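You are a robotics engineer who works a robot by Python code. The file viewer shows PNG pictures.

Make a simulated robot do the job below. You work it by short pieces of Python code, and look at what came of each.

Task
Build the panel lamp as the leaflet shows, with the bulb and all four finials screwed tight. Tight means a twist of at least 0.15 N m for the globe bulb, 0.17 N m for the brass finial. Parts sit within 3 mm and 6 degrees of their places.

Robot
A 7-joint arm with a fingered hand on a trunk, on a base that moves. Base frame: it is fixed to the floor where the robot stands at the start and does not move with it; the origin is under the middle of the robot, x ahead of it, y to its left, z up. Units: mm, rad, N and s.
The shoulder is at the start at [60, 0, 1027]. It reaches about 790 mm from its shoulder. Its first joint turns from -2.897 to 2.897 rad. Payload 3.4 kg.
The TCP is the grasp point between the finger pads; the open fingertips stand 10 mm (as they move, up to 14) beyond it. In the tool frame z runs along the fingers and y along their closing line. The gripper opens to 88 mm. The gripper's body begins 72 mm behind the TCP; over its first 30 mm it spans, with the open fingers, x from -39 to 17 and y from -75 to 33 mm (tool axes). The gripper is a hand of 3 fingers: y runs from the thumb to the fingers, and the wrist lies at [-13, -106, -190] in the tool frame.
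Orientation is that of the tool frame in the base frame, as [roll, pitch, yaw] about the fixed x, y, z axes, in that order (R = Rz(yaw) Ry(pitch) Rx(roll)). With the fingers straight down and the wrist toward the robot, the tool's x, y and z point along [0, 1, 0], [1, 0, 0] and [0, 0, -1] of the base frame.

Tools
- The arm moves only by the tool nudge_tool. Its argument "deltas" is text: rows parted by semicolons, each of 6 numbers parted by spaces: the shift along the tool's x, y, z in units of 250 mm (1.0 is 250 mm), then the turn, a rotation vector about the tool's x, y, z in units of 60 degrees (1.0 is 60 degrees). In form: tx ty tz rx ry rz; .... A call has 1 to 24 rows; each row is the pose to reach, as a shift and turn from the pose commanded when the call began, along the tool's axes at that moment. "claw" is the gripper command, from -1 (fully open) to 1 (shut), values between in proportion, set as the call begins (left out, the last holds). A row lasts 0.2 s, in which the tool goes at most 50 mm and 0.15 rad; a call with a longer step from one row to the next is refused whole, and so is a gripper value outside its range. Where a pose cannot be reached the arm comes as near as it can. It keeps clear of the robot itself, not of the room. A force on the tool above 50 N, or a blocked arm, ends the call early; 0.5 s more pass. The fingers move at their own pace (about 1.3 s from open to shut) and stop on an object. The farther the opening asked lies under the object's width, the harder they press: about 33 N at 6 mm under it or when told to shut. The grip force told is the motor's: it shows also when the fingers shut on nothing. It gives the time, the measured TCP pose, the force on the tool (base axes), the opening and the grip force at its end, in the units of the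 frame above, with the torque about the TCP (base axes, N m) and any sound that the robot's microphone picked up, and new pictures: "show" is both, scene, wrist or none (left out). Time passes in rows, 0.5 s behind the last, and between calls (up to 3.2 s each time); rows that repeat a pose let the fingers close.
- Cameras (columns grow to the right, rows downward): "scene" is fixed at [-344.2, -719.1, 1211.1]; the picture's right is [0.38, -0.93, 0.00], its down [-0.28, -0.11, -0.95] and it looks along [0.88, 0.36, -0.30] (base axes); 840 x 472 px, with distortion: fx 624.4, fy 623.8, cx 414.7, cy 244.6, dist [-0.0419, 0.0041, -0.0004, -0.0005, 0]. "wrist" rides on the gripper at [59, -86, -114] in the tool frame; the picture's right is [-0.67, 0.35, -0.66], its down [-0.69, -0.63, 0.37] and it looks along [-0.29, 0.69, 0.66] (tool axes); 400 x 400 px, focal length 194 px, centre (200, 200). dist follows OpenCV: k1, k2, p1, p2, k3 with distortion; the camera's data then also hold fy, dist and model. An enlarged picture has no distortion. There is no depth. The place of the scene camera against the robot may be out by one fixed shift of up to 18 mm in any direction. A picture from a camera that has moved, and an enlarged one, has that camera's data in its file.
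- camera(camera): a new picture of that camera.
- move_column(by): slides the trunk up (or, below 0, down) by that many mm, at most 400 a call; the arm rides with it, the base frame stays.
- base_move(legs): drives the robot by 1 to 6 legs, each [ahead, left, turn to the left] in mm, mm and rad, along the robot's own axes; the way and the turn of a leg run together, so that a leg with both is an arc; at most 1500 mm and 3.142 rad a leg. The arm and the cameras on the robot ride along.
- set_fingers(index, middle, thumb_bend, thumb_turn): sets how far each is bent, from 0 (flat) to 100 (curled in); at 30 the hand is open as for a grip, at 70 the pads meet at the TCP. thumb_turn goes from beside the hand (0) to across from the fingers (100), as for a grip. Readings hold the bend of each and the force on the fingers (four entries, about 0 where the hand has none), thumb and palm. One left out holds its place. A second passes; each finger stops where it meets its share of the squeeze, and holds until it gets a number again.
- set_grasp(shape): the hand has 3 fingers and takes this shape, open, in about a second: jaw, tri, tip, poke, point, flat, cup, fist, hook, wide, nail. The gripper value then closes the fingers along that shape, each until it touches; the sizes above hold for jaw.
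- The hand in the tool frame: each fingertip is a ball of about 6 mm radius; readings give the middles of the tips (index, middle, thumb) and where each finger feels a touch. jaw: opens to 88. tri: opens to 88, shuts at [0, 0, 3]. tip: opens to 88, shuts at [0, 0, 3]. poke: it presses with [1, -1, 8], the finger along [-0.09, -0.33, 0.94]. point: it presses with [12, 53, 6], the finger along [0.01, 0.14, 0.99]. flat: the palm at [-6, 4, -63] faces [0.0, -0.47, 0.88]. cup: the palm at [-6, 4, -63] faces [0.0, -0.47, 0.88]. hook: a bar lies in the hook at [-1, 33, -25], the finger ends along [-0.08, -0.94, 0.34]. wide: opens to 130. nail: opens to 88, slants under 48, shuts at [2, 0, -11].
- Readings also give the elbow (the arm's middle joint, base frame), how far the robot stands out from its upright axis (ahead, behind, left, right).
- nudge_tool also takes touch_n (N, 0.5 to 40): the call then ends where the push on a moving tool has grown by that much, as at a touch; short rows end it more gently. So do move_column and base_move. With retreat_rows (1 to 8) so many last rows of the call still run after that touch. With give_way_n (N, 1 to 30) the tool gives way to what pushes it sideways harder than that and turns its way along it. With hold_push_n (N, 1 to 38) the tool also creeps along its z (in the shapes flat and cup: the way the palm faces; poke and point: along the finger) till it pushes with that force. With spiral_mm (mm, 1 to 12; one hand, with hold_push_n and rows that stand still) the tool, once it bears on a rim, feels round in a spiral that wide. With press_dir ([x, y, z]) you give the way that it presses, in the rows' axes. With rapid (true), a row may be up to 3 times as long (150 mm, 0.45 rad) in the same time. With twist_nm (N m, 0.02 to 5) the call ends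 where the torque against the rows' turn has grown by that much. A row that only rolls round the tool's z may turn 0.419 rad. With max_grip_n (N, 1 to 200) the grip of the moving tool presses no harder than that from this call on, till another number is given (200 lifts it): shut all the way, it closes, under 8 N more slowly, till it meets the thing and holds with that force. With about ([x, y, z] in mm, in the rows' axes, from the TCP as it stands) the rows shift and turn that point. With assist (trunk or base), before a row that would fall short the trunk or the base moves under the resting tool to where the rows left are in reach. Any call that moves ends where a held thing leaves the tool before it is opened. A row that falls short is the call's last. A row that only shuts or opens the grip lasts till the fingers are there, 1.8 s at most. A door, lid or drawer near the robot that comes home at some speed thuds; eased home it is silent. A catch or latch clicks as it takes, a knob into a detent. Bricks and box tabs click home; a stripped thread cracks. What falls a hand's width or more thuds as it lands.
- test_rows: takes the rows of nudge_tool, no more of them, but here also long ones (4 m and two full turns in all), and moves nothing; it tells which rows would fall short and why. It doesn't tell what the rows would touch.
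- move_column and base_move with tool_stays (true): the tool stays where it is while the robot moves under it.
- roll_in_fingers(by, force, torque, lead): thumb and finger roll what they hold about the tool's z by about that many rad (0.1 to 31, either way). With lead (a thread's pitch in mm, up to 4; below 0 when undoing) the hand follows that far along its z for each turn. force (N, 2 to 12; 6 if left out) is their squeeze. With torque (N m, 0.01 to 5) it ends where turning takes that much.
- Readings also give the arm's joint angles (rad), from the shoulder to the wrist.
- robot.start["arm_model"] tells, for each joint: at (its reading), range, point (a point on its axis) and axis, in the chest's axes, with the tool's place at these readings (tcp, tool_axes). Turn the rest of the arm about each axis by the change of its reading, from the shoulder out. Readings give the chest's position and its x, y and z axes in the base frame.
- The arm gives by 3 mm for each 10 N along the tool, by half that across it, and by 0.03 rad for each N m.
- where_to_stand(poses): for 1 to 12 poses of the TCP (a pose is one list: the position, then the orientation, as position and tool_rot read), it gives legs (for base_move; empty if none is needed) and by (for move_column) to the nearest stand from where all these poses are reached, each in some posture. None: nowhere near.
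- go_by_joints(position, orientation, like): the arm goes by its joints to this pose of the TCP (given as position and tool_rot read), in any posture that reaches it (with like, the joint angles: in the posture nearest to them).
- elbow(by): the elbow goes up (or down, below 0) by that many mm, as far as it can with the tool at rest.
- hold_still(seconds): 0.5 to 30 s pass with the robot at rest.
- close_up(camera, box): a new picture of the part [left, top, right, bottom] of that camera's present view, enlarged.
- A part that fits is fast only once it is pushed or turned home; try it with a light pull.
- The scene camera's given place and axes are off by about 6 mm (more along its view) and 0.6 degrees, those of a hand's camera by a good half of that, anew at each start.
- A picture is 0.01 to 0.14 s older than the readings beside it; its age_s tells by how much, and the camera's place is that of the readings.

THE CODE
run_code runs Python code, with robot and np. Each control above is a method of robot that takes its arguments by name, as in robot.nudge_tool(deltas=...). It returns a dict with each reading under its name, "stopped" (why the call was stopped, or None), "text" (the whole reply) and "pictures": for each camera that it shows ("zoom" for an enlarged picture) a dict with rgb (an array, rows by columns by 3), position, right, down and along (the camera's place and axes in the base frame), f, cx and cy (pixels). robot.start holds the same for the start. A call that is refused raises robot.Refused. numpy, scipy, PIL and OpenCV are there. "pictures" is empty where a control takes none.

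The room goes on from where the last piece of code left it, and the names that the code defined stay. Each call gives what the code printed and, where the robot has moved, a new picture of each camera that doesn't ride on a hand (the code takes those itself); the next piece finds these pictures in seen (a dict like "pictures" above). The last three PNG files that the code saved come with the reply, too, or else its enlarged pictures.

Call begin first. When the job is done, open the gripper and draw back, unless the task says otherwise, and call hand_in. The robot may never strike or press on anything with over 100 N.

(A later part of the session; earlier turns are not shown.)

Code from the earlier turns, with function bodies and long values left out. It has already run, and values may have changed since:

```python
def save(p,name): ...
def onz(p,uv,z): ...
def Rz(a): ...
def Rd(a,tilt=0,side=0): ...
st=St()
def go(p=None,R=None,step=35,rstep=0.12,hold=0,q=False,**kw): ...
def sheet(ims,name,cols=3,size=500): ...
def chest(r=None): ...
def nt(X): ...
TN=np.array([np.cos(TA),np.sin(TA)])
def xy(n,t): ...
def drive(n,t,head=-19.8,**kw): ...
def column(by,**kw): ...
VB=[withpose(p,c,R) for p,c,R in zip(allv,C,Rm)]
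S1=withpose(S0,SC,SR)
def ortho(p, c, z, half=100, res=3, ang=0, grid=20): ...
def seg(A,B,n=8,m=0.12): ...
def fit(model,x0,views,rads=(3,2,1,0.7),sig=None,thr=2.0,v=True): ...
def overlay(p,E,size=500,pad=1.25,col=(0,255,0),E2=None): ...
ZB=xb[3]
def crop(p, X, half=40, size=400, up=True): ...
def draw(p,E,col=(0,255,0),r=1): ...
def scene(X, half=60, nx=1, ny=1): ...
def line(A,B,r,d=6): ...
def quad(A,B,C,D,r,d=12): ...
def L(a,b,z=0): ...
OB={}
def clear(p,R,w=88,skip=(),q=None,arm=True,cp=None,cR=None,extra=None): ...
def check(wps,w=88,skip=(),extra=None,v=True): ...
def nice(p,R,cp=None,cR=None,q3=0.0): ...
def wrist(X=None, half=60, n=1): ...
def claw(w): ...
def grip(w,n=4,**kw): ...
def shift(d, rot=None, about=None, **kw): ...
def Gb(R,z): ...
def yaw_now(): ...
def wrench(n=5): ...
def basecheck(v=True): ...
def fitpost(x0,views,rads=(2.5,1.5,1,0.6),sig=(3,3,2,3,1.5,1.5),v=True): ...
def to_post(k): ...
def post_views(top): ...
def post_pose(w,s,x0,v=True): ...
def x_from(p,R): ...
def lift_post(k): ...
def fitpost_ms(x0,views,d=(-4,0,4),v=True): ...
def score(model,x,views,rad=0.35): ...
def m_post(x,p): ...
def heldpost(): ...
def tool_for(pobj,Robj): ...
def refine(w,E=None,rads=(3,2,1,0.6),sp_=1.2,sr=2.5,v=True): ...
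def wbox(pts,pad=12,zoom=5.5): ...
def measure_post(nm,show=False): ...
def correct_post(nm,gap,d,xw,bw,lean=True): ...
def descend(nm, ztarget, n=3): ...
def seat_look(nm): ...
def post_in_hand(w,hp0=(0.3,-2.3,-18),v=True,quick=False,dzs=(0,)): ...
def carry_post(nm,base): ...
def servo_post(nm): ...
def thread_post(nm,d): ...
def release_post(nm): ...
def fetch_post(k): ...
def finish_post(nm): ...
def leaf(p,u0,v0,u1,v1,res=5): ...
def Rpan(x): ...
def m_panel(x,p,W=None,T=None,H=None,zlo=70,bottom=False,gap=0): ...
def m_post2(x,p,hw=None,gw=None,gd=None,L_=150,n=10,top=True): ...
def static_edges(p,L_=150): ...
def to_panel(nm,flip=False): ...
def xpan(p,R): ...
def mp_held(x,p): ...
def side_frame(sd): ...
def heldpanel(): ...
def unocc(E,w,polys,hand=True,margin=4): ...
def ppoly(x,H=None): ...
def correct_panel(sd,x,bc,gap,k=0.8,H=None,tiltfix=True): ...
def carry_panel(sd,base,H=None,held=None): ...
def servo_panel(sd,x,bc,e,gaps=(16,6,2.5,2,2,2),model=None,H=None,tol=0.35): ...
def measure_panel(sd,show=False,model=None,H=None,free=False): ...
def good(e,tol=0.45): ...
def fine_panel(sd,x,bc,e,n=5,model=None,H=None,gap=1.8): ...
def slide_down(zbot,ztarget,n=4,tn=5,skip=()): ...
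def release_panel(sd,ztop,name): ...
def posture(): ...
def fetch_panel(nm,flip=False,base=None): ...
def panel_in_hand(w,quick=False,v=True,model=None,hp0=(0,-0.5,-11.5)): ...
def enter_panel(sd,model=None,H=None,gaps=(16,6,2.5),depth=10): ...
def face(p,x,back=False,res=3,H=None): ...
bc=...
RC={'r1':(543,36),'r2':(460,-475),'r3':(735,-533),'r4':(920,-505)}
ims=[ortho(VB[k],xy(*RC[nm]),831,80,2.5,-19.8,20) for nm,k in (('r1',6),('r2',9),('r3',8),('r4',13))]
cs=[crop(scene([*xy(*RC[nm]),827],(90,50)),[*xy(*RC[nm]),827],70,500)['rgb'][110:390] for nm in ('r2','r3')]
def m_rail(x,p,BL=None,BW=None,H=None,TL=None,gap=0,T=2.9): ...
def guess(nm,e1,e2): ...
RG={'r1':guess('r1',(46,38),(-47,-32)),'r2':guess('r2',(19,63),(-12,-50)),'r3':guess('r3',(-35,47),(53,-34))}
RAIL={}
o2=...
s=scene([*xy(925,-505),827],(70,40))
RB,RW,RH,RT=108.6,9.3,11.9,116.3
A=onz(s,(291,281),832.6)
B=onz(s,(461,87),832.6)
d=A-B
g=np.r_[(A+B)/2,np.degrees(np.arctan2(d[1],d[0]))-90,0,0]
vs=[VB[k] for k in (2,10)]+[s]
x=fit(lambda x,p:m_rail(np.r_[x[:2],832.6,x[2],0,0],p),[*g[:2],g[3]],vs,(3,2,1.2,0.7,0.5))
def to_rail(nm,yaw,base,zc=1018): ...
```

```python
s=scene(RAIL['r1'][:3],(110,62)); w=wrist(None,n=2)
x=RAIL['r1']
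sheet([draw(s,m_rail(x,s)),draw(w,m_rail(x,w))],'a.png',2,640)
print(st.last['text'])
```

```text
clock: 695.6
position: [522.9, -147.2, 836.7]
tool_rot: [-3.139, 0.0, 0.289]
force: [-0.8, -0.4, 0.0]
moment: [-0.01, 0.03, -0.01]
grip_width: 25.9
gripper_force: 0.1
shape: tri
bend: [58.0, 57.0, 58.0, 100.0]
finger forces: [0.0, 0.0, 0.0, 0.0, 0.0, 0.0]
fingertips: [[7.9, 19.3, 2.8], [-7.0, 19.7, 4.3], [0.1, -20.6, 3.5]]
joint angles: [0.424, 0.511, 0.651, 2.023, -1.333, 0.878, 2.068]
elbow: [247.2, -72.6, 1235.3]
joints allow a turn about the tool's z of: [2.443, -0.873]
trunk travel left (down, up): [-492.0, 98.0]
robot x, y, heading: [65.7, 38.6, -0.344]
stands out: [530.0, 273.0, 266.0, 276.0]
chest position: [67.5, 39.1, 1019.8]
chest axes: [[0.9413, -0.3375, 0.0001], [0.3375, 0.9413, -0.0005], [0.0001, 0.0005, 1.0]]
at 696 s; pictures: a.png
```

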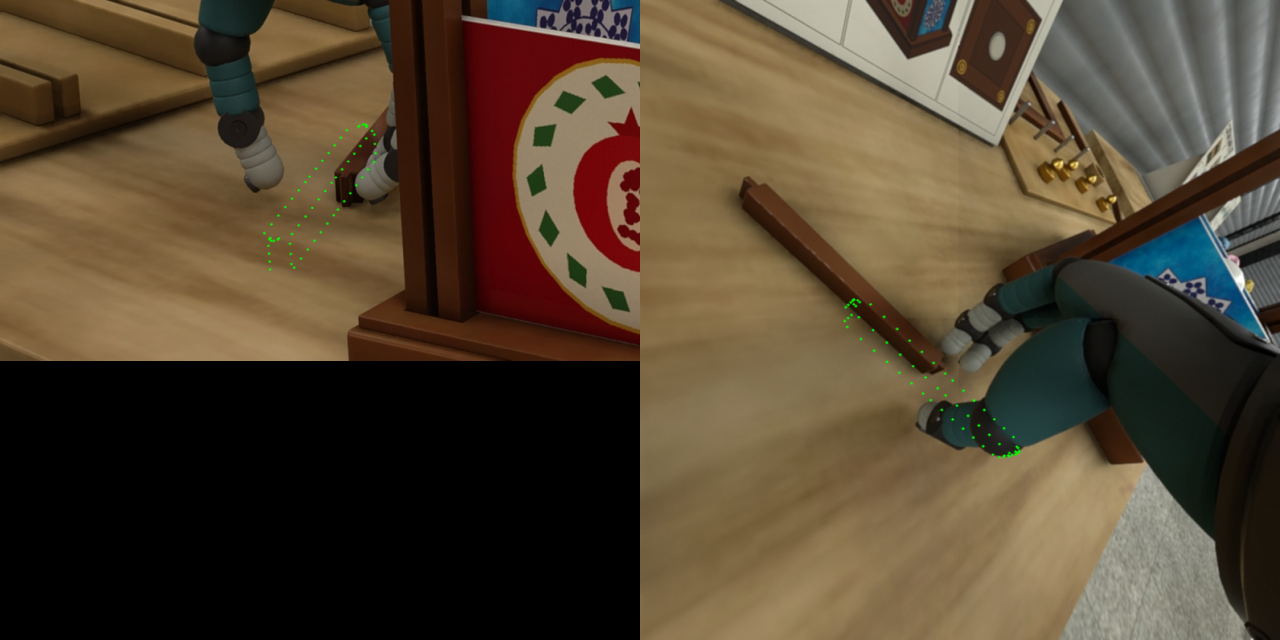

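```python
go(st.p+[0,0,35],step=10,q=True)
w=wrist(None,n=3); print(w['rgb'].shape)
def find_rail(w,g,gap=0,span=(0,),lat=(0,),yaws=(0,)):
    best=None
    for a in span:
        for b in lat:
            for dy in yaws:
                x0=g.copy(); x0[:3]+=Rpan(g)@[b,a,0]; x0[3]+=dy; w['_l']=Rpan(x0).T@(w['position']-x0[:3])
                m=lambda y,p:m_rail(np.r_[y[:4],0,0],p,gap=gap)
                y=fit(m,x0[:4],[w],(3,2,1,0.6),[4,4,.5,3],v=False); sc=score(m,y,[w])
                if best is None or sc>best[0]: best=(sc,np.r_[y,0,0])
    w.pop('_l'); print('rail',best[1][:4],'score %.2f'%best[0]); return best[1],best[0]
g=RAIL['r1'].copy(); g[:3]+=Rpan(g)@[9,62,0]
x,sc=find_rail(w,g,0,(-8,-4,0,4,8),(-4,0,4),(-4,0,4))
save({'rgb':overlay(w,m_rail(x,w),450,1.3)},'a.png')
```

```text
(1186, 1186, 3)
rail [ 584.87 -137.72  832.14  -74.03] score 0.78
at 697 s; pictures: scene, a.png
```

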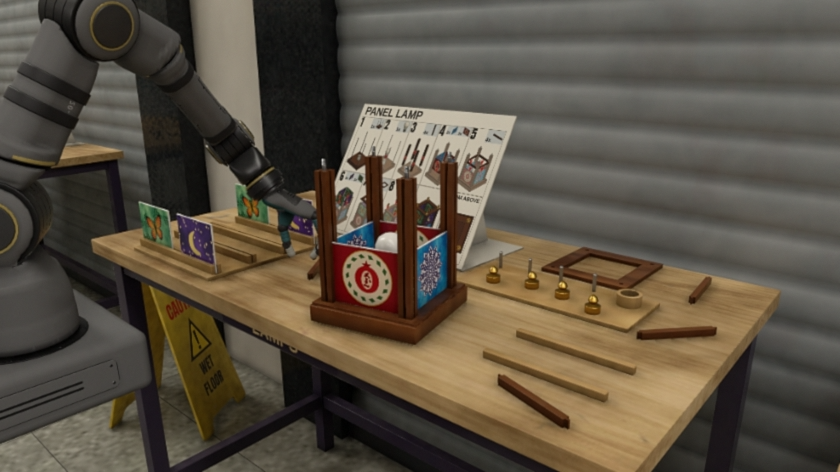

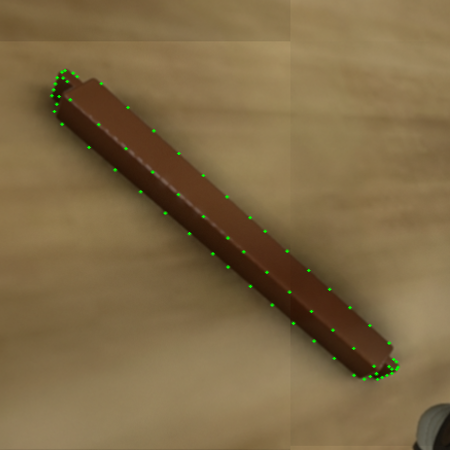

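```python
RAIL['r1']=x.copy()
def mr_held(x,p): return m_rail(x,p,gap=13)
def over_rail(nm,yaw,off=0):
    x=RAIL[nm]; Rg=Rd(yaw); G=np.r_[x[:2],832.3]-Rg@[off,-0.5,0]
    assert check([(G+[0,0,35],Rg),(G+[0,0,3],Rg)],30)
    go(G+[0,0,35],Rg,claw=claw(28),q=True,step=20); go(G+[0,0,5],Rg,step=5,touch_n=3)
    w=wrist(x[:3],75,2); xw,sc=find_rail(w,x,12,(-2,2),(-1.5,1.5)); t=w['eR'].T@(xw[:3]-w['ep']); print('seen in tool',t)
    save({'rgb':overlay(w,mr_held(xw,w),400,1.15)},'a.png')
    return w,t,sc
def grab_rail(w,t,off=0):
    e=t-[off,-0.7,t[2]]
    if np.linalg.norm(e)>1.3: shift(w['eR']@e*0.7,q=True)
    r=shift([0,0,-t[2]-4],step=0.7,touch_n=1.5); 
    if r['stopped']: shift([0,0,0.8],q=True)
    grip(0,9,max_grip_n=9); print(st.last['mean force'],st.last.get('touch'))
    go(st.p+[0,0,10],step=2.5,q=True); go(st.p+[0,0,50],step=10)
    w=wrist(st.mp,75,3); x=panel_in_hand(w,model=mr_held,hp0=(off,-1,-1.5))
    s=scene(st.mp,(80,45)); sheet([overlay(w,mr_held(x,w),450,1.15),draw(crop(s,st.mp,65,450),mr_held(x,s))],'a.png',2,450)
w,t,sc=over_rail('r1',RAIL['r1'][3])
if sc>0.5 and np.linalg.norm(t[:2])<4: grab_rail(w,t)
```

```text
[ 585. -138.  867.] {'hand': (35.8, 'table'), 'arm': (103.2, 'purple1')} ikerr 0.0 [ 0.35  0.65  0.71  1.73 -1.26  1.05  1.92]
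[ 585. -138.  835.] {'hand': (3.8, 'table'), 'arm': (83.2, 'purple1')} ikerr 0.2 [ 0.32  0.71  0.66  1.74 -1.33  1.02  2.  ]
t 699.8 p [583.3, -137.7, 837.2] yaw -74.0 z [-0.002, 0.001, -1.0] F [0.4, -0.5, 0.7] M [-0.01, 0.04, 0.0] w 25.9 g 0.0 stop None
rail [ 584.84 -136.03  832.22  -74.03] score 0.58
seen in tool [ 0.85 -1.65  5.74]
t 702.9 p [584.3, -137.7, 829.1] yaw -74.0 z [-0.004, -0.002, -1.0] F [1.1, 1.6, 1.4] M [0.0, 0.01, 0.04] w 26.8 g 0.0 stop stopped in row 13: the force on the tool changed by as much as was asked; the commanded pose now lies on the row's line, as far along as the tool got
t 706.5 p [583.9, -136.7, 830.9] yaw -74.0 z [-0.002, 0.001, -1.0] F [0.3, 0.1, 0.9] M [0.02, 0.01, 0.03] w 5.5 g 8.9 stop None
   ff [4.9, 3.9, 0.0, 0.0, 8.7, 0.0] tips [[8.0, 6.5, 3.6], [-7.5, 8.2, 2.8], [0.4, -11.4, 2.0]] bend [68.0, 69.0, 66.0, 100.0]
[0.16, -0.01, 0.25] [[7.2, 3.3, 4.7], [-7.9, 3.8, 3.2], [-0.4, -7.1, 1.6]]
t 709.0 p [583.4, -136.8, 891.2] yaw -74.0 z [-0.002, 0.001, -1.0] F [0.5, 0.0, 0.4] M [0.01, -0.01, -0.02] w 5.2 g 8.9 stop None
score 0.70 in tool [ 0.19 -1.35 -2.01] angles [ 3.64 -1.05 -0.53]
at 709 s; pictures: scene, a.png
```

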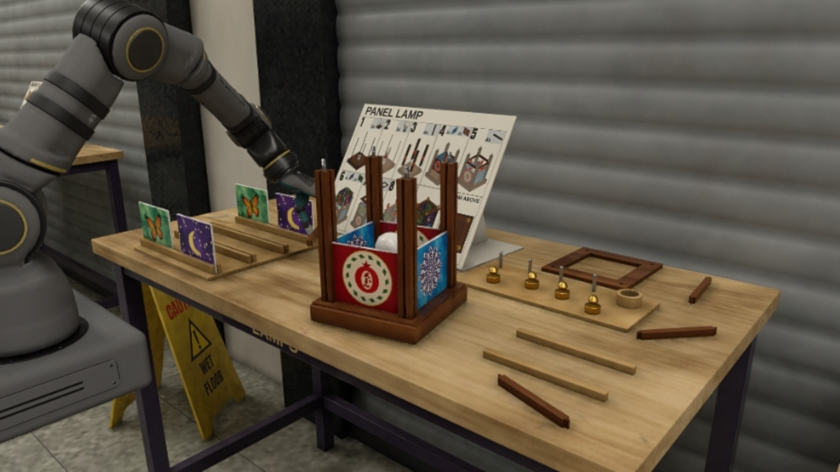

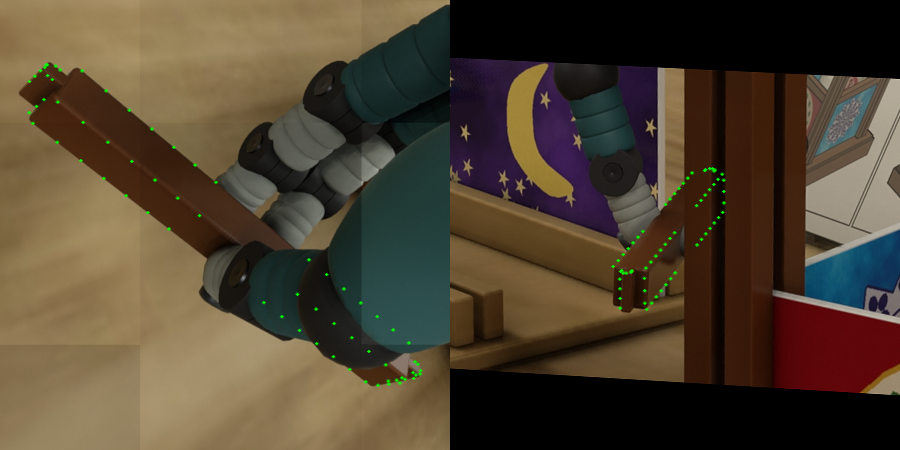

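```python
def mr_held(x,p,T=2.9):
    BL,BW,H,TL=RB,RW,RH,RT
    R=Rpan(x); c=np.array(x[:3]); l=p['_l'] if '_l' in p else R.T@(p['position']-c); sx=1 if l[0]>0 else -1
    P=lambda a,b,z: c+R@[a,b,z]; E=[]; wr=p['cam']=='wrist'
    for b in (1,-1):
        g=14 if not(wr and b<0) else 47; n=7 if g<20 else 2
        for a in (1,-1):
            if g<20: E.append(seg(P(a*BW/2,b*BL/2,0),P(a*BW/2,b*g,0),n,0.05))
        E.append(seg(P(sx*BW/2,b*BL/2,-H),P(sx*BW/2,b*g,-H),n,0.05 if g<20 else 0.2))
        facing=l[1]*b>TL/2+25
        if l[1]*b>0 or not wr:
            for a in (1,-1): E.append(seg(P(a*T/2,b*BL/2,0),P(a*T/2,b*TL/2,0),2,0.35))
        E.append(seg(P(T/2,b*TL/2,0),P(-T/2,b*TL/2,0),2,0.35))
        E.append(seg(P(sx*BW/2,b*BL/2,0),P(sx*BW/2,b*BL/2,-H),4,0.2))
        if facing:
            for a in (1,-1): E.append(seg(P(a*T/2,b*TL/2,0),P(a*T/2,b*TL/2,-H),4,0.15))
            E.append(seg(P(T/2,b*TL/2,-H),P(-T/2,b*TL/2,-H),2,0.35))
        elif l[1]*b>0:
            E.append(seg(P(sx*T/2,b*TL/2,0),P(sx*T/2,b*TL/2,-H),5,0.15)); E.append(seg(P(sx*T/2,b*TL/2,-H),P(sx*T/2,b*(BL/2+1),-H),2,0.3))
        else:
            E.append(seg(P(sx*T/2,b*TL/2,0),P(sx*T/2,b*TL/2,-H*(0.5 if abs(l[1])>abs(l[0]) else 1)),3,0.2))
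    return np.vstack(E)
def heldrail(): return line(st.hp+st.hR@[0,53,-6],st.hp+st.hR@[0,-53,-6],7)
w=wrist(st.mp,75,3); x=panel_in_hand(w,model=mr_held,hp0=st.hp)
carry_panel('left',(50,30),RH,heldrail())
x,bc,e=measure_panel('left',False,mr_held,RH)
for gap in (14,5):
    correct_panel('left',x,bc,gap,0.9); x,bc,e=measure_panel('left',True,mr_held,RH)
```

```text
score 0.90 in tool [ 0.33 -0.93 -1.53] angles [ 3.38 -0.05 -0.92]
t 712.3 p [572.6, -166.2, 1102.0] yaw -74.0 z [-0.002, 0.001, -1.0] F [0.0, 0.9, -0.6] M [0.0, -0.02, 0.01] w 3.5 g 9.1 stop None
base [50.24 31.37] -19.717798765935292 1019.3 [56.0, 12.9, -0.346]
[ 463. -278. 1088.] {'hand': (40.7, 'rodD'), 'arm': (136.6, 'table'), 'held': (18.1, 'rodA')} ikerr 0.2 [ 0.68  0.18  0.67  1.52 -0.75  1.37  1.47]
t 715.2 p [464.2, -277.8, 1079.9] yaw -98.9 z [0.019, -0.001, -1.0] F [0.2, -0.1, -0.4] M [0.0, 0.01, -0.02] w 3.5 g 9.5 stop None
sc 0.84 med 0.14 0.08 normal [-1.51 -2.78] along 0.70 gap [24.78 23.49] tilt -1.58 joint-wrist [-0.03 -0.05 -0.19]
sc 0.87 med 0.12 0.08 normal [-0.51  0.32] along 0.35 gap [14.13 12.96] tilt 1.40 joint-wrist [0.03 0.27 0.44]
sc 0.83 med 0.12 0.09 normal [-0.66  0.63] along 0.41 gap [6.11 5.08] tilt 1.02 joint-wrist [-0.05  0.04  0.04]
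at 717 s; pictures: scene, a.png
```

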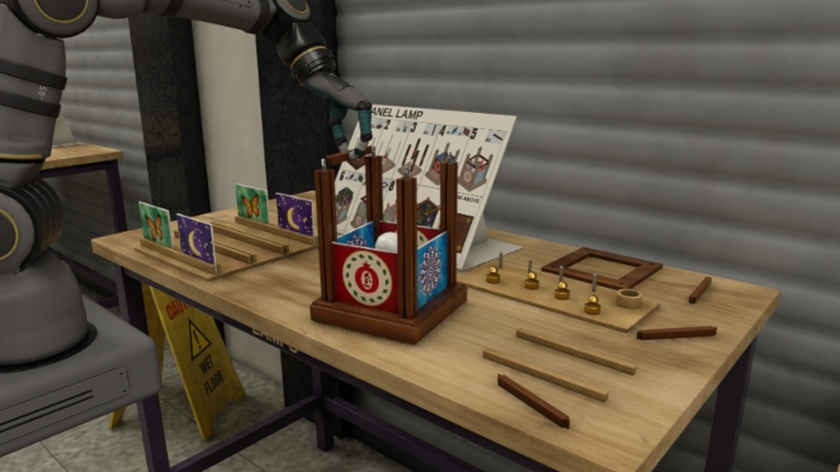

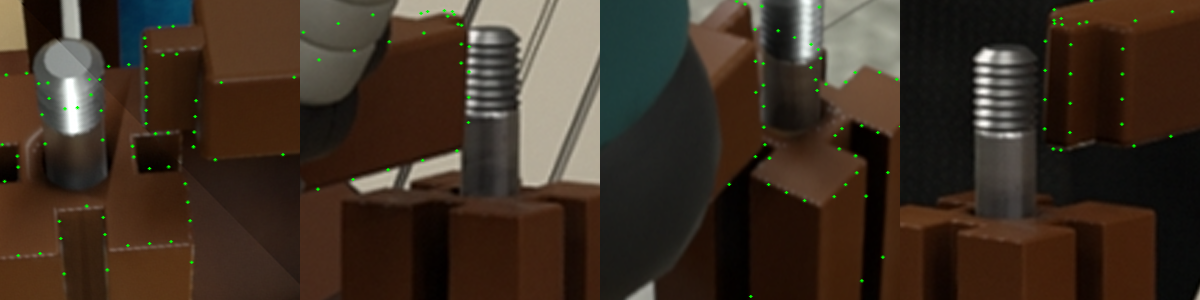

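```python
ATOL=0.5
def good(e,tol=0.45): return max(abs(e[0][0]),abs(e[1][0]))<tol and abs(e[0][1]+e[1][1])/2<ATOL
okk,x,bc,e=enter_panel('left',mr_held,RH,gaps=(2.5,),depth=9)
if okk:
    slide_down(bc[2],941.6,3)
    s=scene(L(0,65,950),(110,62)); w=wrist(st.mp,80,2); sheet([crop(w,st.mp,75,400),crop(s,L(0,65,950),60,400)],'b.png',2,400)
```

```text
sc 0.84 med 0.11 0.09 normal [-0.66  0.63] along 0.41 gap [6.11 5.11] tilt 0.94 joint-wrist [-0.05  0.17 -0.04]
sc 0.88 med 0.12 0.08 normal [ 0.35 -0.18] along 0.04 gap [1.53 2.29] tilt 0.03 joint-wrist [-0.07 -0.36 -0.49]
t 721.1 p [462.2, -280.3, 1049.4] yaw -99.0 z [-0.01, 0.002, -1.0] F [0.5, 0.5, 0.2] M [0.0, 0.0, 0.01] w 4.5 g 8.9 stop None
[0.2, 0.07, 0.23]
sc 0.77 med 0.10 0.07 normal [ 1.03 -0.  ] along 0.43 gap [-6.93 -7.16] tilt -1.40 joint-wrist [0.01 0.13 0.09]
[ 461. -280.  948.] {'hand': (4.7, 'in_left_low'), 'arm': (90.6, 'rodA')} ikerr 0.0 [ 0.59  0.31  0.57  1.81 -0.92  1.11  1.78]
   z 1017.8 [-0.19, -0.05, -0.05] [0.0, 0.01, -0.01]
   z 985.9 [0.2, 0.39, 0.09] [0.01, -0.03, -0.01]
   z 956.2 [0.48, 0.17, -0.09] [0.02, 0.02, 0.04]
t 728.9 p [462.2, -279.5, 952.1] yaw -99.0 z [-0.01, 0.002, -1.0] F [0.0, 0.7, 2.0] M [-0.01, 0.01, 0.03] w 4.7 g 8.9 stop stopped in row 6: the force on the tool changed by as much as was asked; the commanded pose now lies on the row's line, as far along as the tool got
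[-0.5, 0.53, 0.99] bottom z 941.2
at 729 s; pictures: scene, a.png, b.png
```

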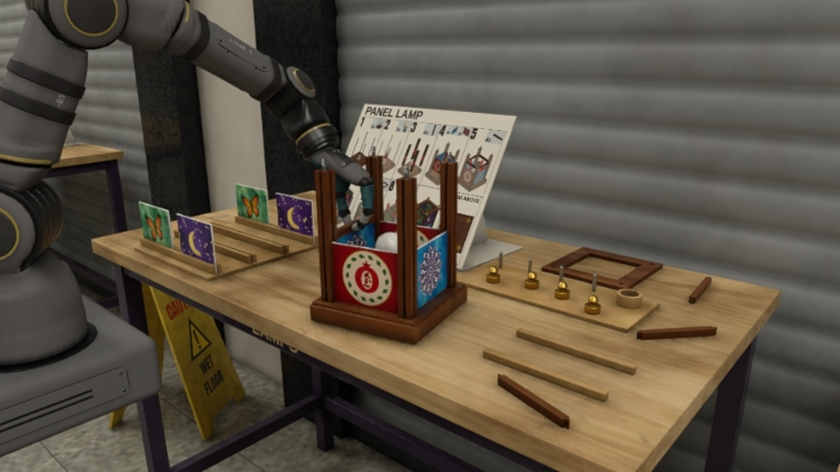

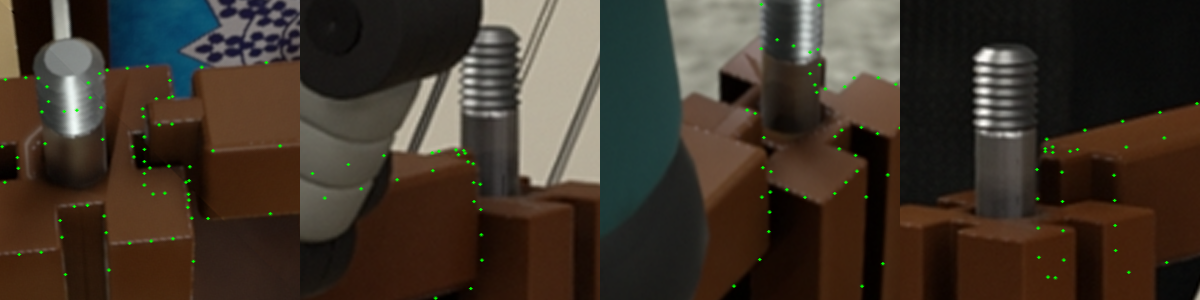

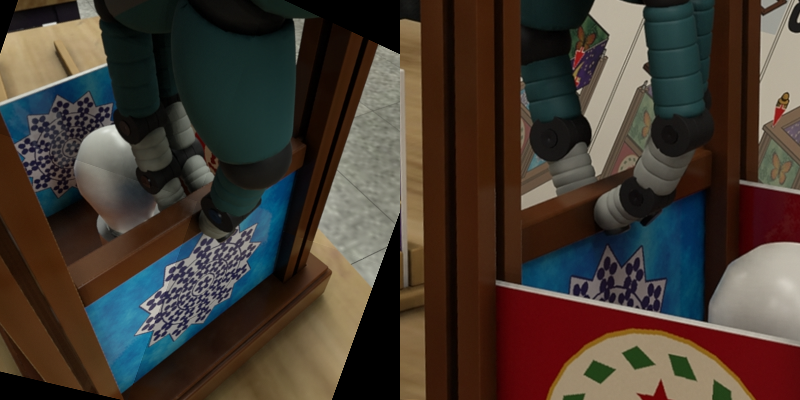

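```python
def release_rail(sd):
    r=grip(24,5); assert max(r['finger forces'])<0.8
    go(st.p+[0,0,25],step=8,q=True); go(np.r_[st.p[:2],1110],step=25,q=True)
    c,yaw=side_frame(sd); R=Rz(yaw); o=np.r_[c[:2],947.5]; OB['rail_'+sd]=line(o+R@[0,50,0],o-R@[0,50,0],6)
def goto_rail(nm,yaw,base,zc=1018):
    go(np.r_[st.p[:2],1120],Rd(np.clip(yaw,-50,40)),q=True,step=25)
    if abs(chest()[0][2]-zc)>20: column(zc-chest()[0][2],tool_stays=True)
    drive(*base)
    x=RAIL[nm]; Rg=Rd(yaw)
    assert check([(np.r_[x[:2],1110],Rg),(np.r_[x[:2],900],Rg)],30)
    go(np.r_[x[:2],1110],Rg,claw=claw(28),q=True); go(np.r_[x[:2],900],Rg,q=True,step=25)
    w=wrist(x[:3],110,3); xw,sc=find_rail(w,x,0,(-2,2),(-1.5,1.5)); print('moved',xw[:4]-x[:4])
    save({'rgb':overlay(w,m_rail(xw,w),400,1.5)},'a.png'); return sc
release_rail('left')
sc=goto_rail('r2',RAIL['r2'][3],(0,-270))
if sc>0.55:
    w,t,sc=over_rail('r2',RAIL['r2'][3])
    if sc>0.5 and np.linalg.norm(t[:2])<4: grab_rail(w,t)
```

```text
t 731.8 p [462.4, -279.7, 951.7] yaw -99.0 z [-0.01, 0.002, -1.0] F [-0.4, -0.7, -0.1] M [-0.03, 0.0, 0.0] w 20.5 g 0.0 stop None
   ff [0.0, 0.0, 0.0, 0.0, 0.0, 0.0] tips [[8.7, 17.8, 4.4], [-7.2, 17.9, 4.1], [-1.0, -19.0, 3.0]] bend [58.0, 58.0, 60.0, 100.0]
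t 739.4 p [311.1, -549.9, 1120.3] yaw -35.5 z [0.002, -0.004, -1.0] F [-0.2, -0.2, 0.5] M [0.04, 0.0, 0.02] w 20.5 g 0.0 stop None
base [   0.16 -274.69] -19.72512428289728 1019.8 [-92.8, -257.3, -0.343]
[ 277. -597. 1110.] {'hand': (176.9, 'PB'), 'arm': (137.1, 'table')} ikerr 0.2 [ 0.87 -0.01  0.33  1.62  0.2   0.9  -0.34]
[ 277. -597.  900.] {'hand': (68.5, 'table'), 'arm': (137.1, 'table')} ikerr 0.0 [ 0.89  0.23  0.37  2.07  0.35  0.25 -0.58]
rail [ 276.98 -596.93  832.6   -35.26] score 0.89
moved [ 0.09  0.17 -0.08  0.22]
[ 277. -597.  867.] {'hand': (35.8, 'table'), 'arm': (137.1, 'table')} ikerr 0.2 [ 0.9   0.31  0.39  2.09  0.4   0.14 -0.66]
[ 277. -597.  835.] {'hand': (3.8, 'table'), 'arm': (137.1, 'table')} ikerr 0.2 [ 0.94  0.41  0.44  2.1   0.4   0.04 -0.71]
t 745.2 p [277.1, -595.6, 836.4] yaw -35.5 z [0.002, -0.004, -1.0] F [-0.5, -1.3, 0.9] M [0.0, 0.01, 0.01] w 26.6 g 0.1 stop None
rail [ 276.49 -596.57  832.37  -35.23] score 0.62
seen in tool [-0.81 -0.47  4.15]
t 748.3 p [278.4, -596.8, 829.9] yaw -35.5 z [0.002, -0.004, -1.0] F [-0.4, 0.6, 0.8] M [0.01, 0.03, 0.0] w 27.9 g 0.1 stop stopped in row 12: the force on the tool changed by as much as was asked; the commanded pose now lies on the row's line, as far along as the tool got
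t 751.6 p [277.2, -596.6, 832.1] yaw -35.5 z [0.002, -0.004, -1.0] F [0.3, 0.5, -0.1] M [-0.01, 0.06, 0.01] w 3.3 g 9.1 stop None
   ff [5.4, 4.1, 0.2, 0.1, 9.5, 0.0] tips [[6.8, 6.9, 3.6], [-6.5, 8.3, 2.9], [-0.2, -10.2, 3.1]] bend [67.0, 68.0, 68.0, 100.0]
[0.1, 0.06, 0.03] [[7.4, 2.9, 3.9], [-6.6, 4.3, 3.7], [0.0, -5.7, 3.0]]
t 754.1 p [277.7, -597.3, 891.2] yaw -35.5 z [0.003, -0.005, -1.0] F [-0.2, -0.4, -0.3] M [0.0, -0.02, 0.01] w 3.3 g 8.7 stop None
score 0.92 in tool [-0.81  0.15 -1.08] angles [ 2.19  0.66 -1.87]
at 754 s; pictures: scene, a.png
```

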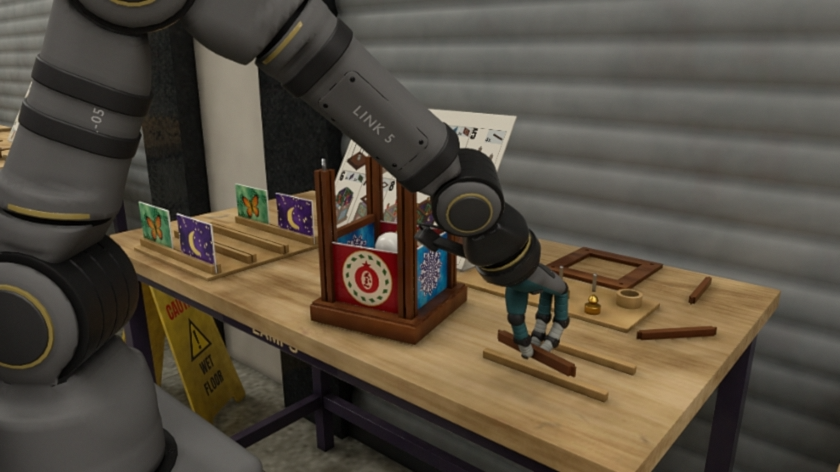

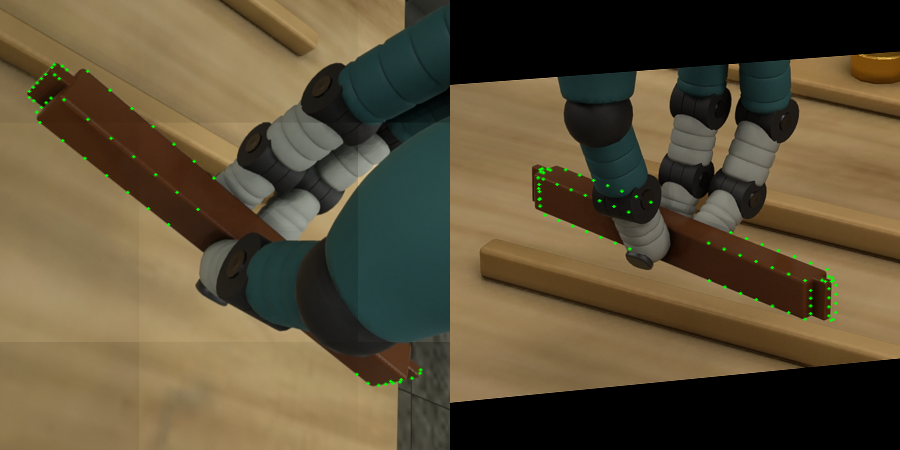

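```python
carry_panel('back',(80,-150),RH,heldrail())
okk,x,bc,e=enter_panel('back',mr_held,RH,gaps=(14,5,2.5),depth=9)
if okk:
    print(clear(np.r_[st.p[:2],950],st.R,8,('bulb','in_back_low'))[0])
    slide_down(bc[2],941.6,3,skip=('in_back_low',))
    w=wrist(st.mp,80,2); save(crop(w,st.mp,75,400),'b.png')
```

```text
t 758.2 p [395.2, -506.0, 1103.5] yaw -35.5 z [0.0, -0.004, -1.0] F [0.3, -0.7, 0.2] M [0.02, 0.01, -0.02] w 3.3 g 9.1 stop None
base [  80.75 -147.25] -19.645340655588168 1020.2 [24.4, -164.3, -0.342]
[ 522. -347. 1088.] {'hand': (29.4, 'rodC'), 'arm': (137.5, 'table'), 'held': (18.0, 'rodD')} ikerr 0.3 [ 0.58  0.09  0.49  1.6   0.23  0.85 -0.4 ]
t 761.6 p [523.0, -345.6, 1079.4] yaw -7.9 z [0.019, 0.032, -0.999] F [0.6, 0.8, 0.3] M [0.01, 0.0, -0.02] w 4.2 g 9.3 stop None
sc 0.89 med 0.10 0.09 normal [-0.52  1.03] along 1.95 gap [25.05 21.89] tilt -1.25 joint-wrist [-0.53 -0.19  0.89]
sc 0.90 med 0.11 0.10 normal [-0.79 -0.8 ] along -0.44 gap [13.95 13.84] tilt 0.15 joint-wrist [-0.61 -0.05  1.02]
sc 0.89 med 0.10 0.09 normal [0.84 0.24] along 0.84 gap [4.49 5.55] tilt 0.31 joint-wrist [-0.45  0.03  0.86]
sc 0.86 med 0.09 0.08 normal [-0.36 -0.82] along -0.69 gap [1.93 1.64] tilt -0.00 joint-wrist [-0.39 -0.43  0.58]
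sc 0.87 med 0.10 0.09 normal [-1.08 -0.57] along -0.29 gap [1.74 1.33] tilt -0.05 joint-wrist [-0.31 -0.38  0.47]
sc 0.85 med 0.10 0.08 normal [-0.39  0.65] along 0.10 gap [3.29 2.06] tilt -0.09 joint-wrist [-0.53 -0.37  0.83]
sc 0.87 med 0.09 0.09 normal [-0.08 -0.02] along -0.05 gap [1.04 1.22] tilt -0.20 joint-wrist [-0.35 -0.41  0.52]
t 769.3 p [523.6, -347.9, 1047.4] yaw -8.4 z [-0.004, 0.004, -1.0] F [0.5, -0.1, -0.2] M [-0.01, 0.0, -0.01] w 4.3 g 8.3 stop None
[-0.01, 0.29, -0.45]
sc 0.80 med 0.11 0.09 normal [ 1.64 -0.36] along 0.60 gap [-7.54 -8.2 ] tilt 0.26 joint-wrist [-0.37  0.03  0.57]
{'hand': (22.2, 'PC'), 'arm': (50.3, 'rodB')}
[ 522. -349.  950.] {'hand': (22.2, 'PC'), 'arm': (50.2, 'rodB')} ikerr 0.3 [ 0.52  0.22  0.46  1.91  0.2   0.43 -0.45]
   z 1016.3 [-0.09, -0.12, -0.29] [-0.03, 0.02, -0.01]
   z 985.9 [-0.16, -0.12, -0.23] [-0.02, 0.01, 0.01]
   z 956.9 [0.01, 0.13, -0.24] [-0.05, 0.02, 0.0]
t 777.5 p [521.5, -348.0, 951.6] yaw -8.5 z [-0.004, 0.006, -1.0] F [1.3, -0.2, 1.7] M [-0.04, 0.01, 0.01] w 2.2 g 9.0 stop stopped in row 7: the force on the tool changed by as much as was asked; the commanded pose now lies on the row's line, as far along as the tool got
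[-0.22, -0.36, 1.58] bottom z 941.9
at 778 s; pictures: scene, a.png, b.png
```

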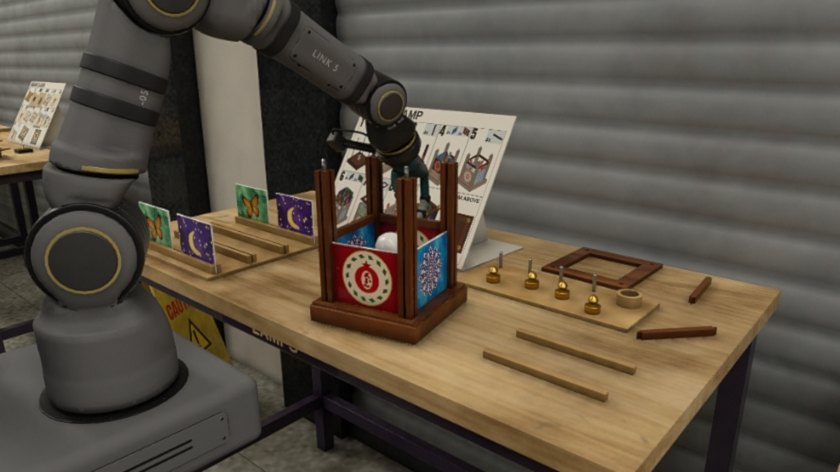

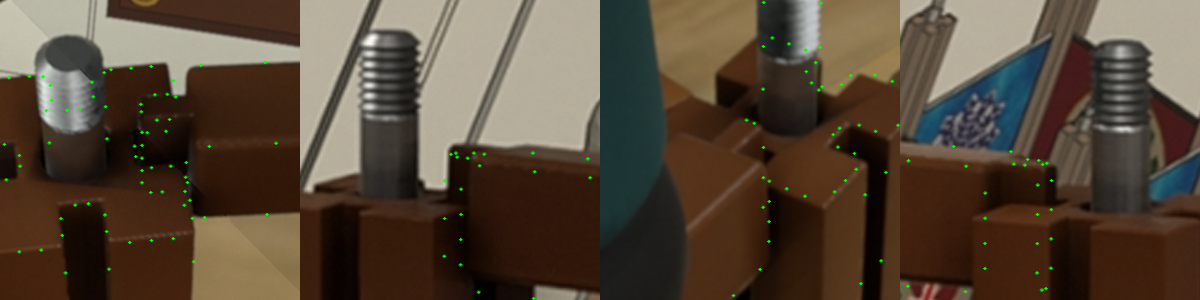

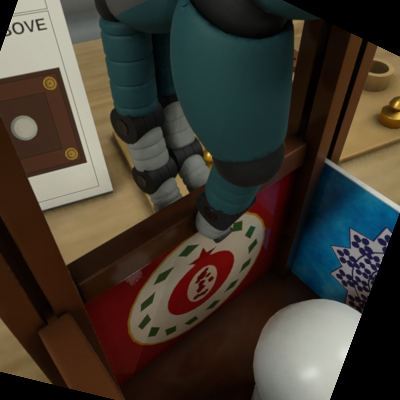

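```python
release_rail('back')
sc=goto_rail('r3',RAIL['r3'][3],(145,-400),1100)
if sc>0.55:
    w,t,sc=over_rail('r3',RAIL['r3'][3])
    if sc>0.5 and np.linalg.norm(t[:2])<4: grab_rail(w,t)
```

```text
t 780.1 p [521.6, -347.8, 951.1] yaw -8.5 z [-0.004, 0.006, -1.0] F [0.3, 0.1, 0.2] M [0.01, -0.04, 0.0] w 24.5 g 0.1 stop None
   ff [0.0, 0.0, 0.0, 0.0, 0.1, 0.0] tips [[6.9, 17.7, 2.4], [-7.8, 18.4, 4.0], [0.3, -18.6, 2.4]] bend [59.0, 59.0, 59.0, 100.0]
t 786.4 p [522.4, -347.7, 1119.6] yaw 28.5 z [-0.002, 0.0, -1.0] F [-1.0, -0.2, 1.1] M [-0.03, -0.01, -0.01] w 24.5 g 0.1 stop None
t 788.5 p [497.8, -610.0, 1120.2] yaw 28.3 z [-0.002, 0.0, -1.0] F [0.4, 0.9, -0.6] M [0.0, -0.03, -0.02] w 24.5 g 0.0 stop None
base [ 144.98 -401.53] -19.851920840008543 1097.1 [-2.0, -428.3, -0.348]
[ 521. -748. 1110.] {'hand': (190.0, 'PC'), 'arm': (214.4, 'table')} ikerr 0.1 [ 0.59  0.84  0.43  0.71  0.28  1.38 -1.19]
[ 521. -748.  900.] {'hand': (68.5, 'table'), 'arm': (214.4, 'table')} ikerr 0.3 [ 0.67  1.03  0.44  1.11  0.32  0.89 -1.48]
rail [ 520.93 -748.32  831.99   28.26] score 0.88
moved [-0.19 -0.33  0.02 -0.05]
[ 522. -748.  867.] {'hand': (35.8, 'table'), 'arm': (186.1, 'table')} ikerr 0.1 [ 0.66  1.1   0.44  1.1   0.32  0.84 -1.52]
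[ 522. -748.  835.] {'hand': (3.8, 'table'), 'arm': (154.1, 'table')} ikerr 0.1 [ 0.66  1.17  0.44  1.07  0.31  0.81 -1.55]
t 794.7 p [521.4, -746.9, 837.4] yaw 28.3 z [-0.002, 0.0, -1.0] F [-0.2, -0.2, 0.7] M [0.0, -0.01, -0.01] w 28.7 g 0.0 stop None
rail [ 521.09 -748.11  832.12   27.68] score 0.55
seen in tool [-0.53 -1.09  5.51]
t 797.6 p [520.9, -747.7, 829.7] yaw 28.3 z [-0.001, 0.001, -1.0] F [-0.8, -0.4, 1.2] M [-0.04, -0.02, -0.04] w 28.7 g 0.1 stop stopped in row 12: the force on the tool changed by as much as was asked; the commanded pose now lies on the row's line, as far along as the tool got
t 800.8 p [522.2, -747.4, 831.1] yaw 28.3 z [-0.002, 0.0, -1.0] F [0.1, -0.3, 0.5] M [0.01, -0.02, 0.01] w 6.3 g 8.9 stop None
   ff [3.6, 5.1, 0.0, 0.0, 8.7, 0.0] tips [[7.2, 7.1, 2.7], [-8.0, 6.3, 3.7], [0.3, -10.4, 2.9]] bend [68.0, 69.0, 66.0, 100.0]
[-0.07, -0.04, 0.18] [[6.3, 4.4, 3.6], [-6.9, 3.7, 3.1], [0.3, -6.4, 1.8]]
t 803.3 p [520.3, -749.5, 890.1] yaw 28.3 z [-0.001, -0.002, -1.0] F [0.6, 0.4, -0.1] M [0.0, 0.01, 0.01] w 6.3 g 8.9 stop None
score 0.90 in tool [ 0.43 -0.92 -1.39] angles [-6.28 -1.46 -0.62]
at 803 s; pictures: scene, a.png
```

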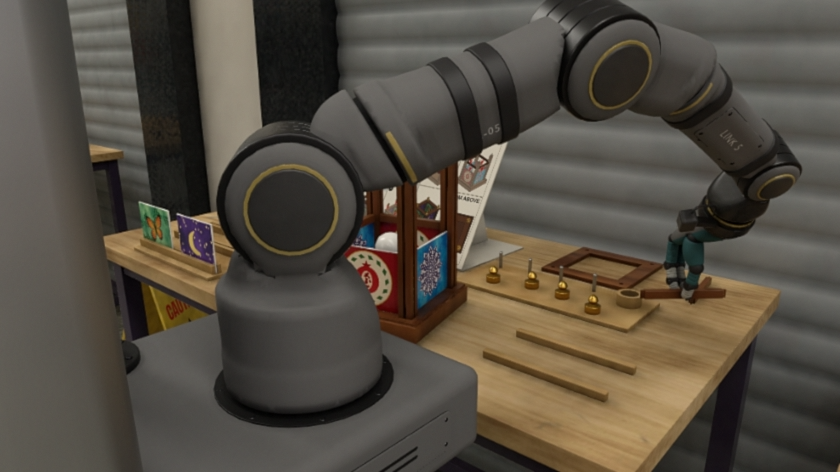

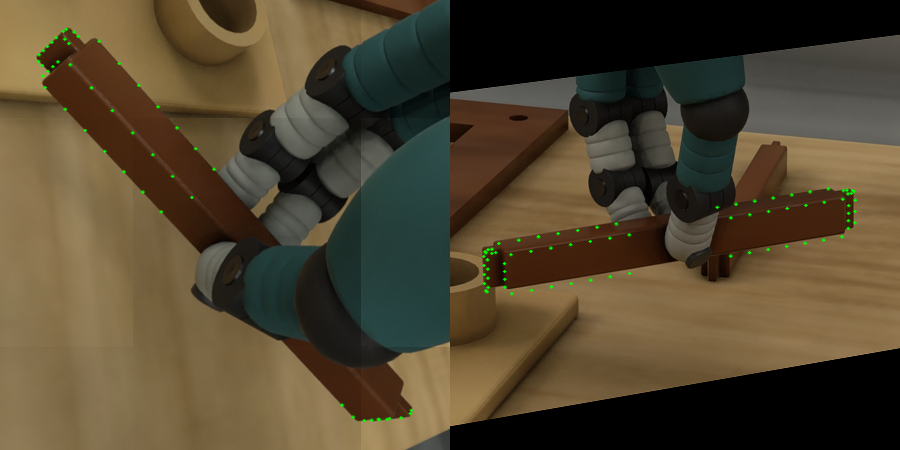

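```python
carry_panel('right',(100,-240),RH,heldrail())
okk,x,bc,e=enter_panel('right',mr_held,RH,gaps=(14,5,2.5),depth=9)
if okk:
    slide_down(bc[2],941.6,3,skip=('in_right_low',))
    w=wrist(st.mp,80,2); save(crop(w,st.mp,75,400),'b.png')
```

```text
t 807.5 p [533.3, -581.7, 1102.6] yaw 28.3 z [-0.0, -0.001, -1.0] F [-0.6, 0.4, -0.4] M [-0.03, -0.01, -0.01] w 5.0 g 9.2 stop None
base [  99.93 -240.68] -19.949820093426315 1097.8 [14.1, -264.2, -0.349]
[ 451. -405. 1088.] {'hand': (41.7, 'rodC'), 'arm': (192.8, 'rodC'), 'held': (18.1, 'rodC')} ikerr 0.3 [ 0.65  0.55  0.7   1.33  0.24  1.61 -1.93]
t 811.1 p [449.0, -405.3, 1078.3] yaw 90.5 z [-0.016, -0.028, -0.999] F [-0.3, 0.3, -0.3] M [0.03, 0.0, -0.02] w 5.3 g 9.1 stop None
sc 0.80 med 0.11 0.09 normal [-0.5  -2.97] along -0.02 gap [21.95 23.88] tilt 3.58 joint-wrist [ 0.04 -0.11  0.08]
sc 0.75 med 0.10 0.10 normal [0.44 0.09] along 0.11 gap [12.88 14.28] tilt 0.41 joint-wrist [ 0.11 -0.51  0.15]
sc 0.80 med 0.10 0.10 normal [ 0.08 -0.24] along -0.02 gap [6.4  4.22] tilt 0.87 joint-wrist [ 0.13 -0.92  0.73]
sc 0.76 med 0.10 0.10 normal [1.58 1.24] along -0.42 gap [0.8  1.41] tilt 0.35 joint-wrist [ 0.17 -0.23 -0.06]
sc 0.79 med 0.09 0.10 normal [-0.96  0.22] along -0.35 gap [3.66 2.62] tilt -0.89 joint-wrist [ 0.13 -0.04  0.45]
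sc 0.79 med 0.10 0.09 normal [-0.54 -0.21] along 0.53 gap [2.38 1.24] tilt -0.54 joint-wrist [ 0.1  -0.52  0.47]
sc 0.75 med 0.11 0.10 normal [ 1.71 -0.13] along -0.55 gap [0.41 1.36] tilt -0.54 joint-wrist [0.03 0.19 0.08]
sc 0.82 med 0.10 0.09 normal [1.01 0.94] along 0.76 gap [0.72 2.07] tilt -0.58 joint-wrist [-0.03 -0.11 -0.08]
sc 0.78 med 0.10 0.08 normal [ 1.29 -1.24] along -0.04 gap [1.71 2.75] tilt 0.24 joint-wrist [-0.06  0.1  -0.36]
sc 0.75 med 0.10 0.11 normal [ 0.99 -0.64] along -0.10 gap [1.86 2.08] tilt -0.10 joint-wrist [ 0.01 -0.48  0.12]
t 820.5 p [451.8, -406.1, 1049.9] yaw 92.7 z [-0.026, 0.034, -0.999] F [-0.1, 0.5, -0.4] M [-0.01, -0.03, 0.01] w 6.7 g 9.2 stop None
[0.34, 0.29, -0.1]
sc 0.78 med 0.11 0.09 normal [ 1.25 -0.87] along 0.12 gap [-5.56 -6.91] tilt 0.48 joint-wrist [ 0.09 -0.79  0.75]
[ 451. -406.  949.] {'hand': (18.5, 'PC'), 'arm': (83.4, 'rodC')} ikerr 0.3 [ 0.62  0.78  0.63  1.47  0.17  1.36 -2.1 ]
   z 1017.8 [0.31, 0.14, 0.17] [-0.05, 0.01, 0.03]
   z 987.9 [-0.21, 0.2, 0.23] [0.02, -0.01, 0.01]
   z 957.1 [0.17, 0.24, -0.6] [0.0, -0.01, 0.03]
t 828.6 p [450.8, -405.0, 952.6] yaw 92.8 z [-0.024, 0.035, -0.999] F [0.3, 0.3, 1.8] M [-0.01, 0.01, 0.01] w 6.4 g 9.3 stop stopped in row 7: the force on the tool changed by as much as was asked; the commanded pose now lies on the row's line, as far along as the tool got
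[-0.41, 0.08, 1.28] bottom z 942.6
at 829 s; pictures: scene, a.png, b.png
```

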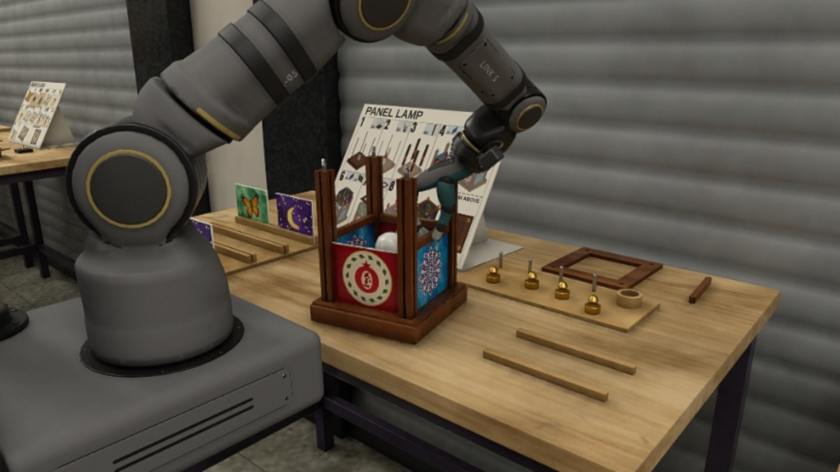

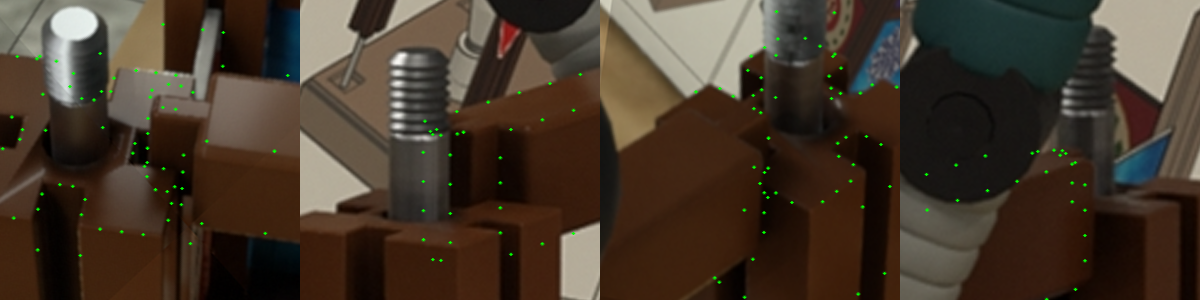

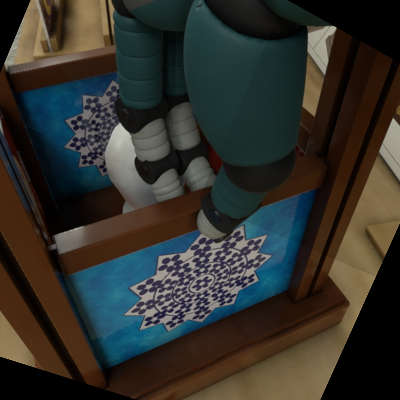

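```python
release_rail('right')
for uv in ((116,272),(128,272),(138,276)): print('left front leg',nt(onz(S1,uv,775)))
for uv in ((742,352),(755,340)): print('right back leg',nt(onz(S1,uv,775)))
OB['tray']=quad([*xy(700,-150),850],[*xy(700,-470),850],[*xy(810,-470),850],[*xy(810,-150),850],15,20)
x=RAIL['r4']; cp,cR=chest()
for b in ((200,-290),(165,-400),(230,-290)):
    for lean in (30,40,50):
        for zc in (1030,1100):
            Rg=Rd(x[3]-180,0,-lean) if (Rd(x[3]-180,0,-lean)[:2,2]@TN)>0 else Rd(x[3]-180,0,lean)
            cp2=np.r_[xy(*b),zc]; q,e_=nice(np.r_[x[:2],831],Rg,cp2,cR)
            print(b,lean,zc,np.round(q,1),round(e_),clear(np.r_[x[:2],835],Rg,28,(),q,cp=cp2,cR=cR)[0])
print(Rg)
```

```text
t 831.2 p [449.6, -406.2, 952.8] yaw 92.8 z [-0.024, 0.039, -0.999] F [-0.1, -0.7, 0.5] M [0.01, 0.01, -0.02] w 23.4 g 0.2 stop None
   ff [0.1, 0.0, 0.0, 0.0, 0.1, 0.1] tips [[8.7, 16.4, 3.1], [-8.0, 18.0, 3.2], [-0.3, -19.1, 3.0]] bend [60.0, 59.0, 60.0, 100.0]
left front leg [389.86 472.24]
left front leg [406.56 453.32]
left front leg [409.69 414.13]
right back leg [ 855.09 -589.09]
right back leg [ 910.85 -592.54]
(200, -290) 30 1030 [ 0.2  1.3 -0.   0.5 -0.7  0.7  1.9] 0 {'hand': (-0.6, 'table'), 'arm': (15.5, 'PB')}
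(200, -290) 30 1100 [ 0.2  1.6 -0.   0.2 -0.8  0.7  1.9] 2 {'hand': (-0.6, 'table'), 'arm': (17.5, 'PB')}
(200, -290) 40 1030 [ 0.2  1.2 -0.1  0.9 -1.   0.5  2.4] 0 {'hand': (-1.6, 'table'), 'arm': (24.5, 'rodB')}
(200, -290) 40 1100 [ 0.2  1.4 -0.1  0.7 -1.1  0.4  2.5] 0 {'hand': (-1.6, 'table'), 'arm': (33.5, 'rodB')}
(200, -290) 50 1030 [-0.1  1.2 -0.5  1.1 -1.1  0.2  2.9] 0 {'hand': (-2.3, 'table'), 'arm': (-9.9, 'rodB')}
(200, -290) 50 1100 [-0.1  1.5 -0.7  0.9 -0.9  0.1  3. ] 0 {'hand': (-2.3, 'table'), 'arm': (-9.7, 'rodB')}
(165, -400) 30 1030 [-0.   1.5 -0.   0.3 -0.7  0.9  2. ] 13 {'hand': (-0.6, 'table'), 'arm': (75.0, 'tray')}
(165, -400) 30 1100 [ 0.   1.6  0.1  0.3 -0.9  0.8  2.1] 21 {'hand': (-0.6, 'table'), 'arm': (75.7, 'tray')}
(165, -400) 40 1030 [-0.   1.4 -0.   0.5 -0.9  0.7  2.3] 0 {'hand': (-1.6, 'table'), 'arm': (57.5, 'tray')}
(165, -400) 40 1100 [ 0.   1.6  0.   0.3 -1.   0.7  2.4] 7 {'hand': (-1.6, 'table'), 'arm': (57.5, 'tray')}
(165, -400) 50 1030 [-0.   1.3 -0.1  0.8 -1.3  0.5  2.8] 0 {'hand': (-2.3, 'table'), 'arm': (32.6, 'tray')}
(165, -400) 50 1100 [-0.   1.5 -0.1  0.6 -1.3  0.6  2.9] 0 {'hand': (-2.3, 'table'), 'arm': (32.7, 'tray')}
(230, -290) 30 1030 [ 0.2  1.1 -0.   1.  -0.9  0.6  2.1] 0 {'hand': (-0.6, 'table'), 'arm': (25.0, 'rodB')}
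(230, -290) 30 1100 [ 0.2  1.3 -0.1  0.8 -1.   0.5  2.2] 0 {'hand': (-0.6, 'table'), 'arm': (41.4, 'rodB')}
(230, -290) 40 1030 [ 0.1  1.1 -0.2  1.2 -1.2  0.4  2.6] 0 {'hand': (-1.6, 'table'), 'arm': (24.6, 'rodB')}
(230, -290) 40 1100 [ 0.1  1.3 -0.3  1.  -1.3  0.3  2.8] 0 {'hand': (-1.6, 'table'), 'arm': (37.9, 'rodB')}
(230, -290) 50 1030 [ 0.2  1.  -0.   1.3  1.2 -0.4  0.2] 0 {'hand': (-2.3, 'table'), 'arm': (32.7, 'tray')}
(230, -290) 50 1100 [ 0.2  1.3 -0.1  1.2  1.1 -0.4  0.4] 0 {'hand': (-2.3, 'table'), 'arm': (32.7, 'tray')}
[[ 0.62 -0.26  0.74]
 [-0.17 -0.97 -0.2 ]
 [ 0.77  0.   -0.64]]
at 834 s; pictures: scene
```

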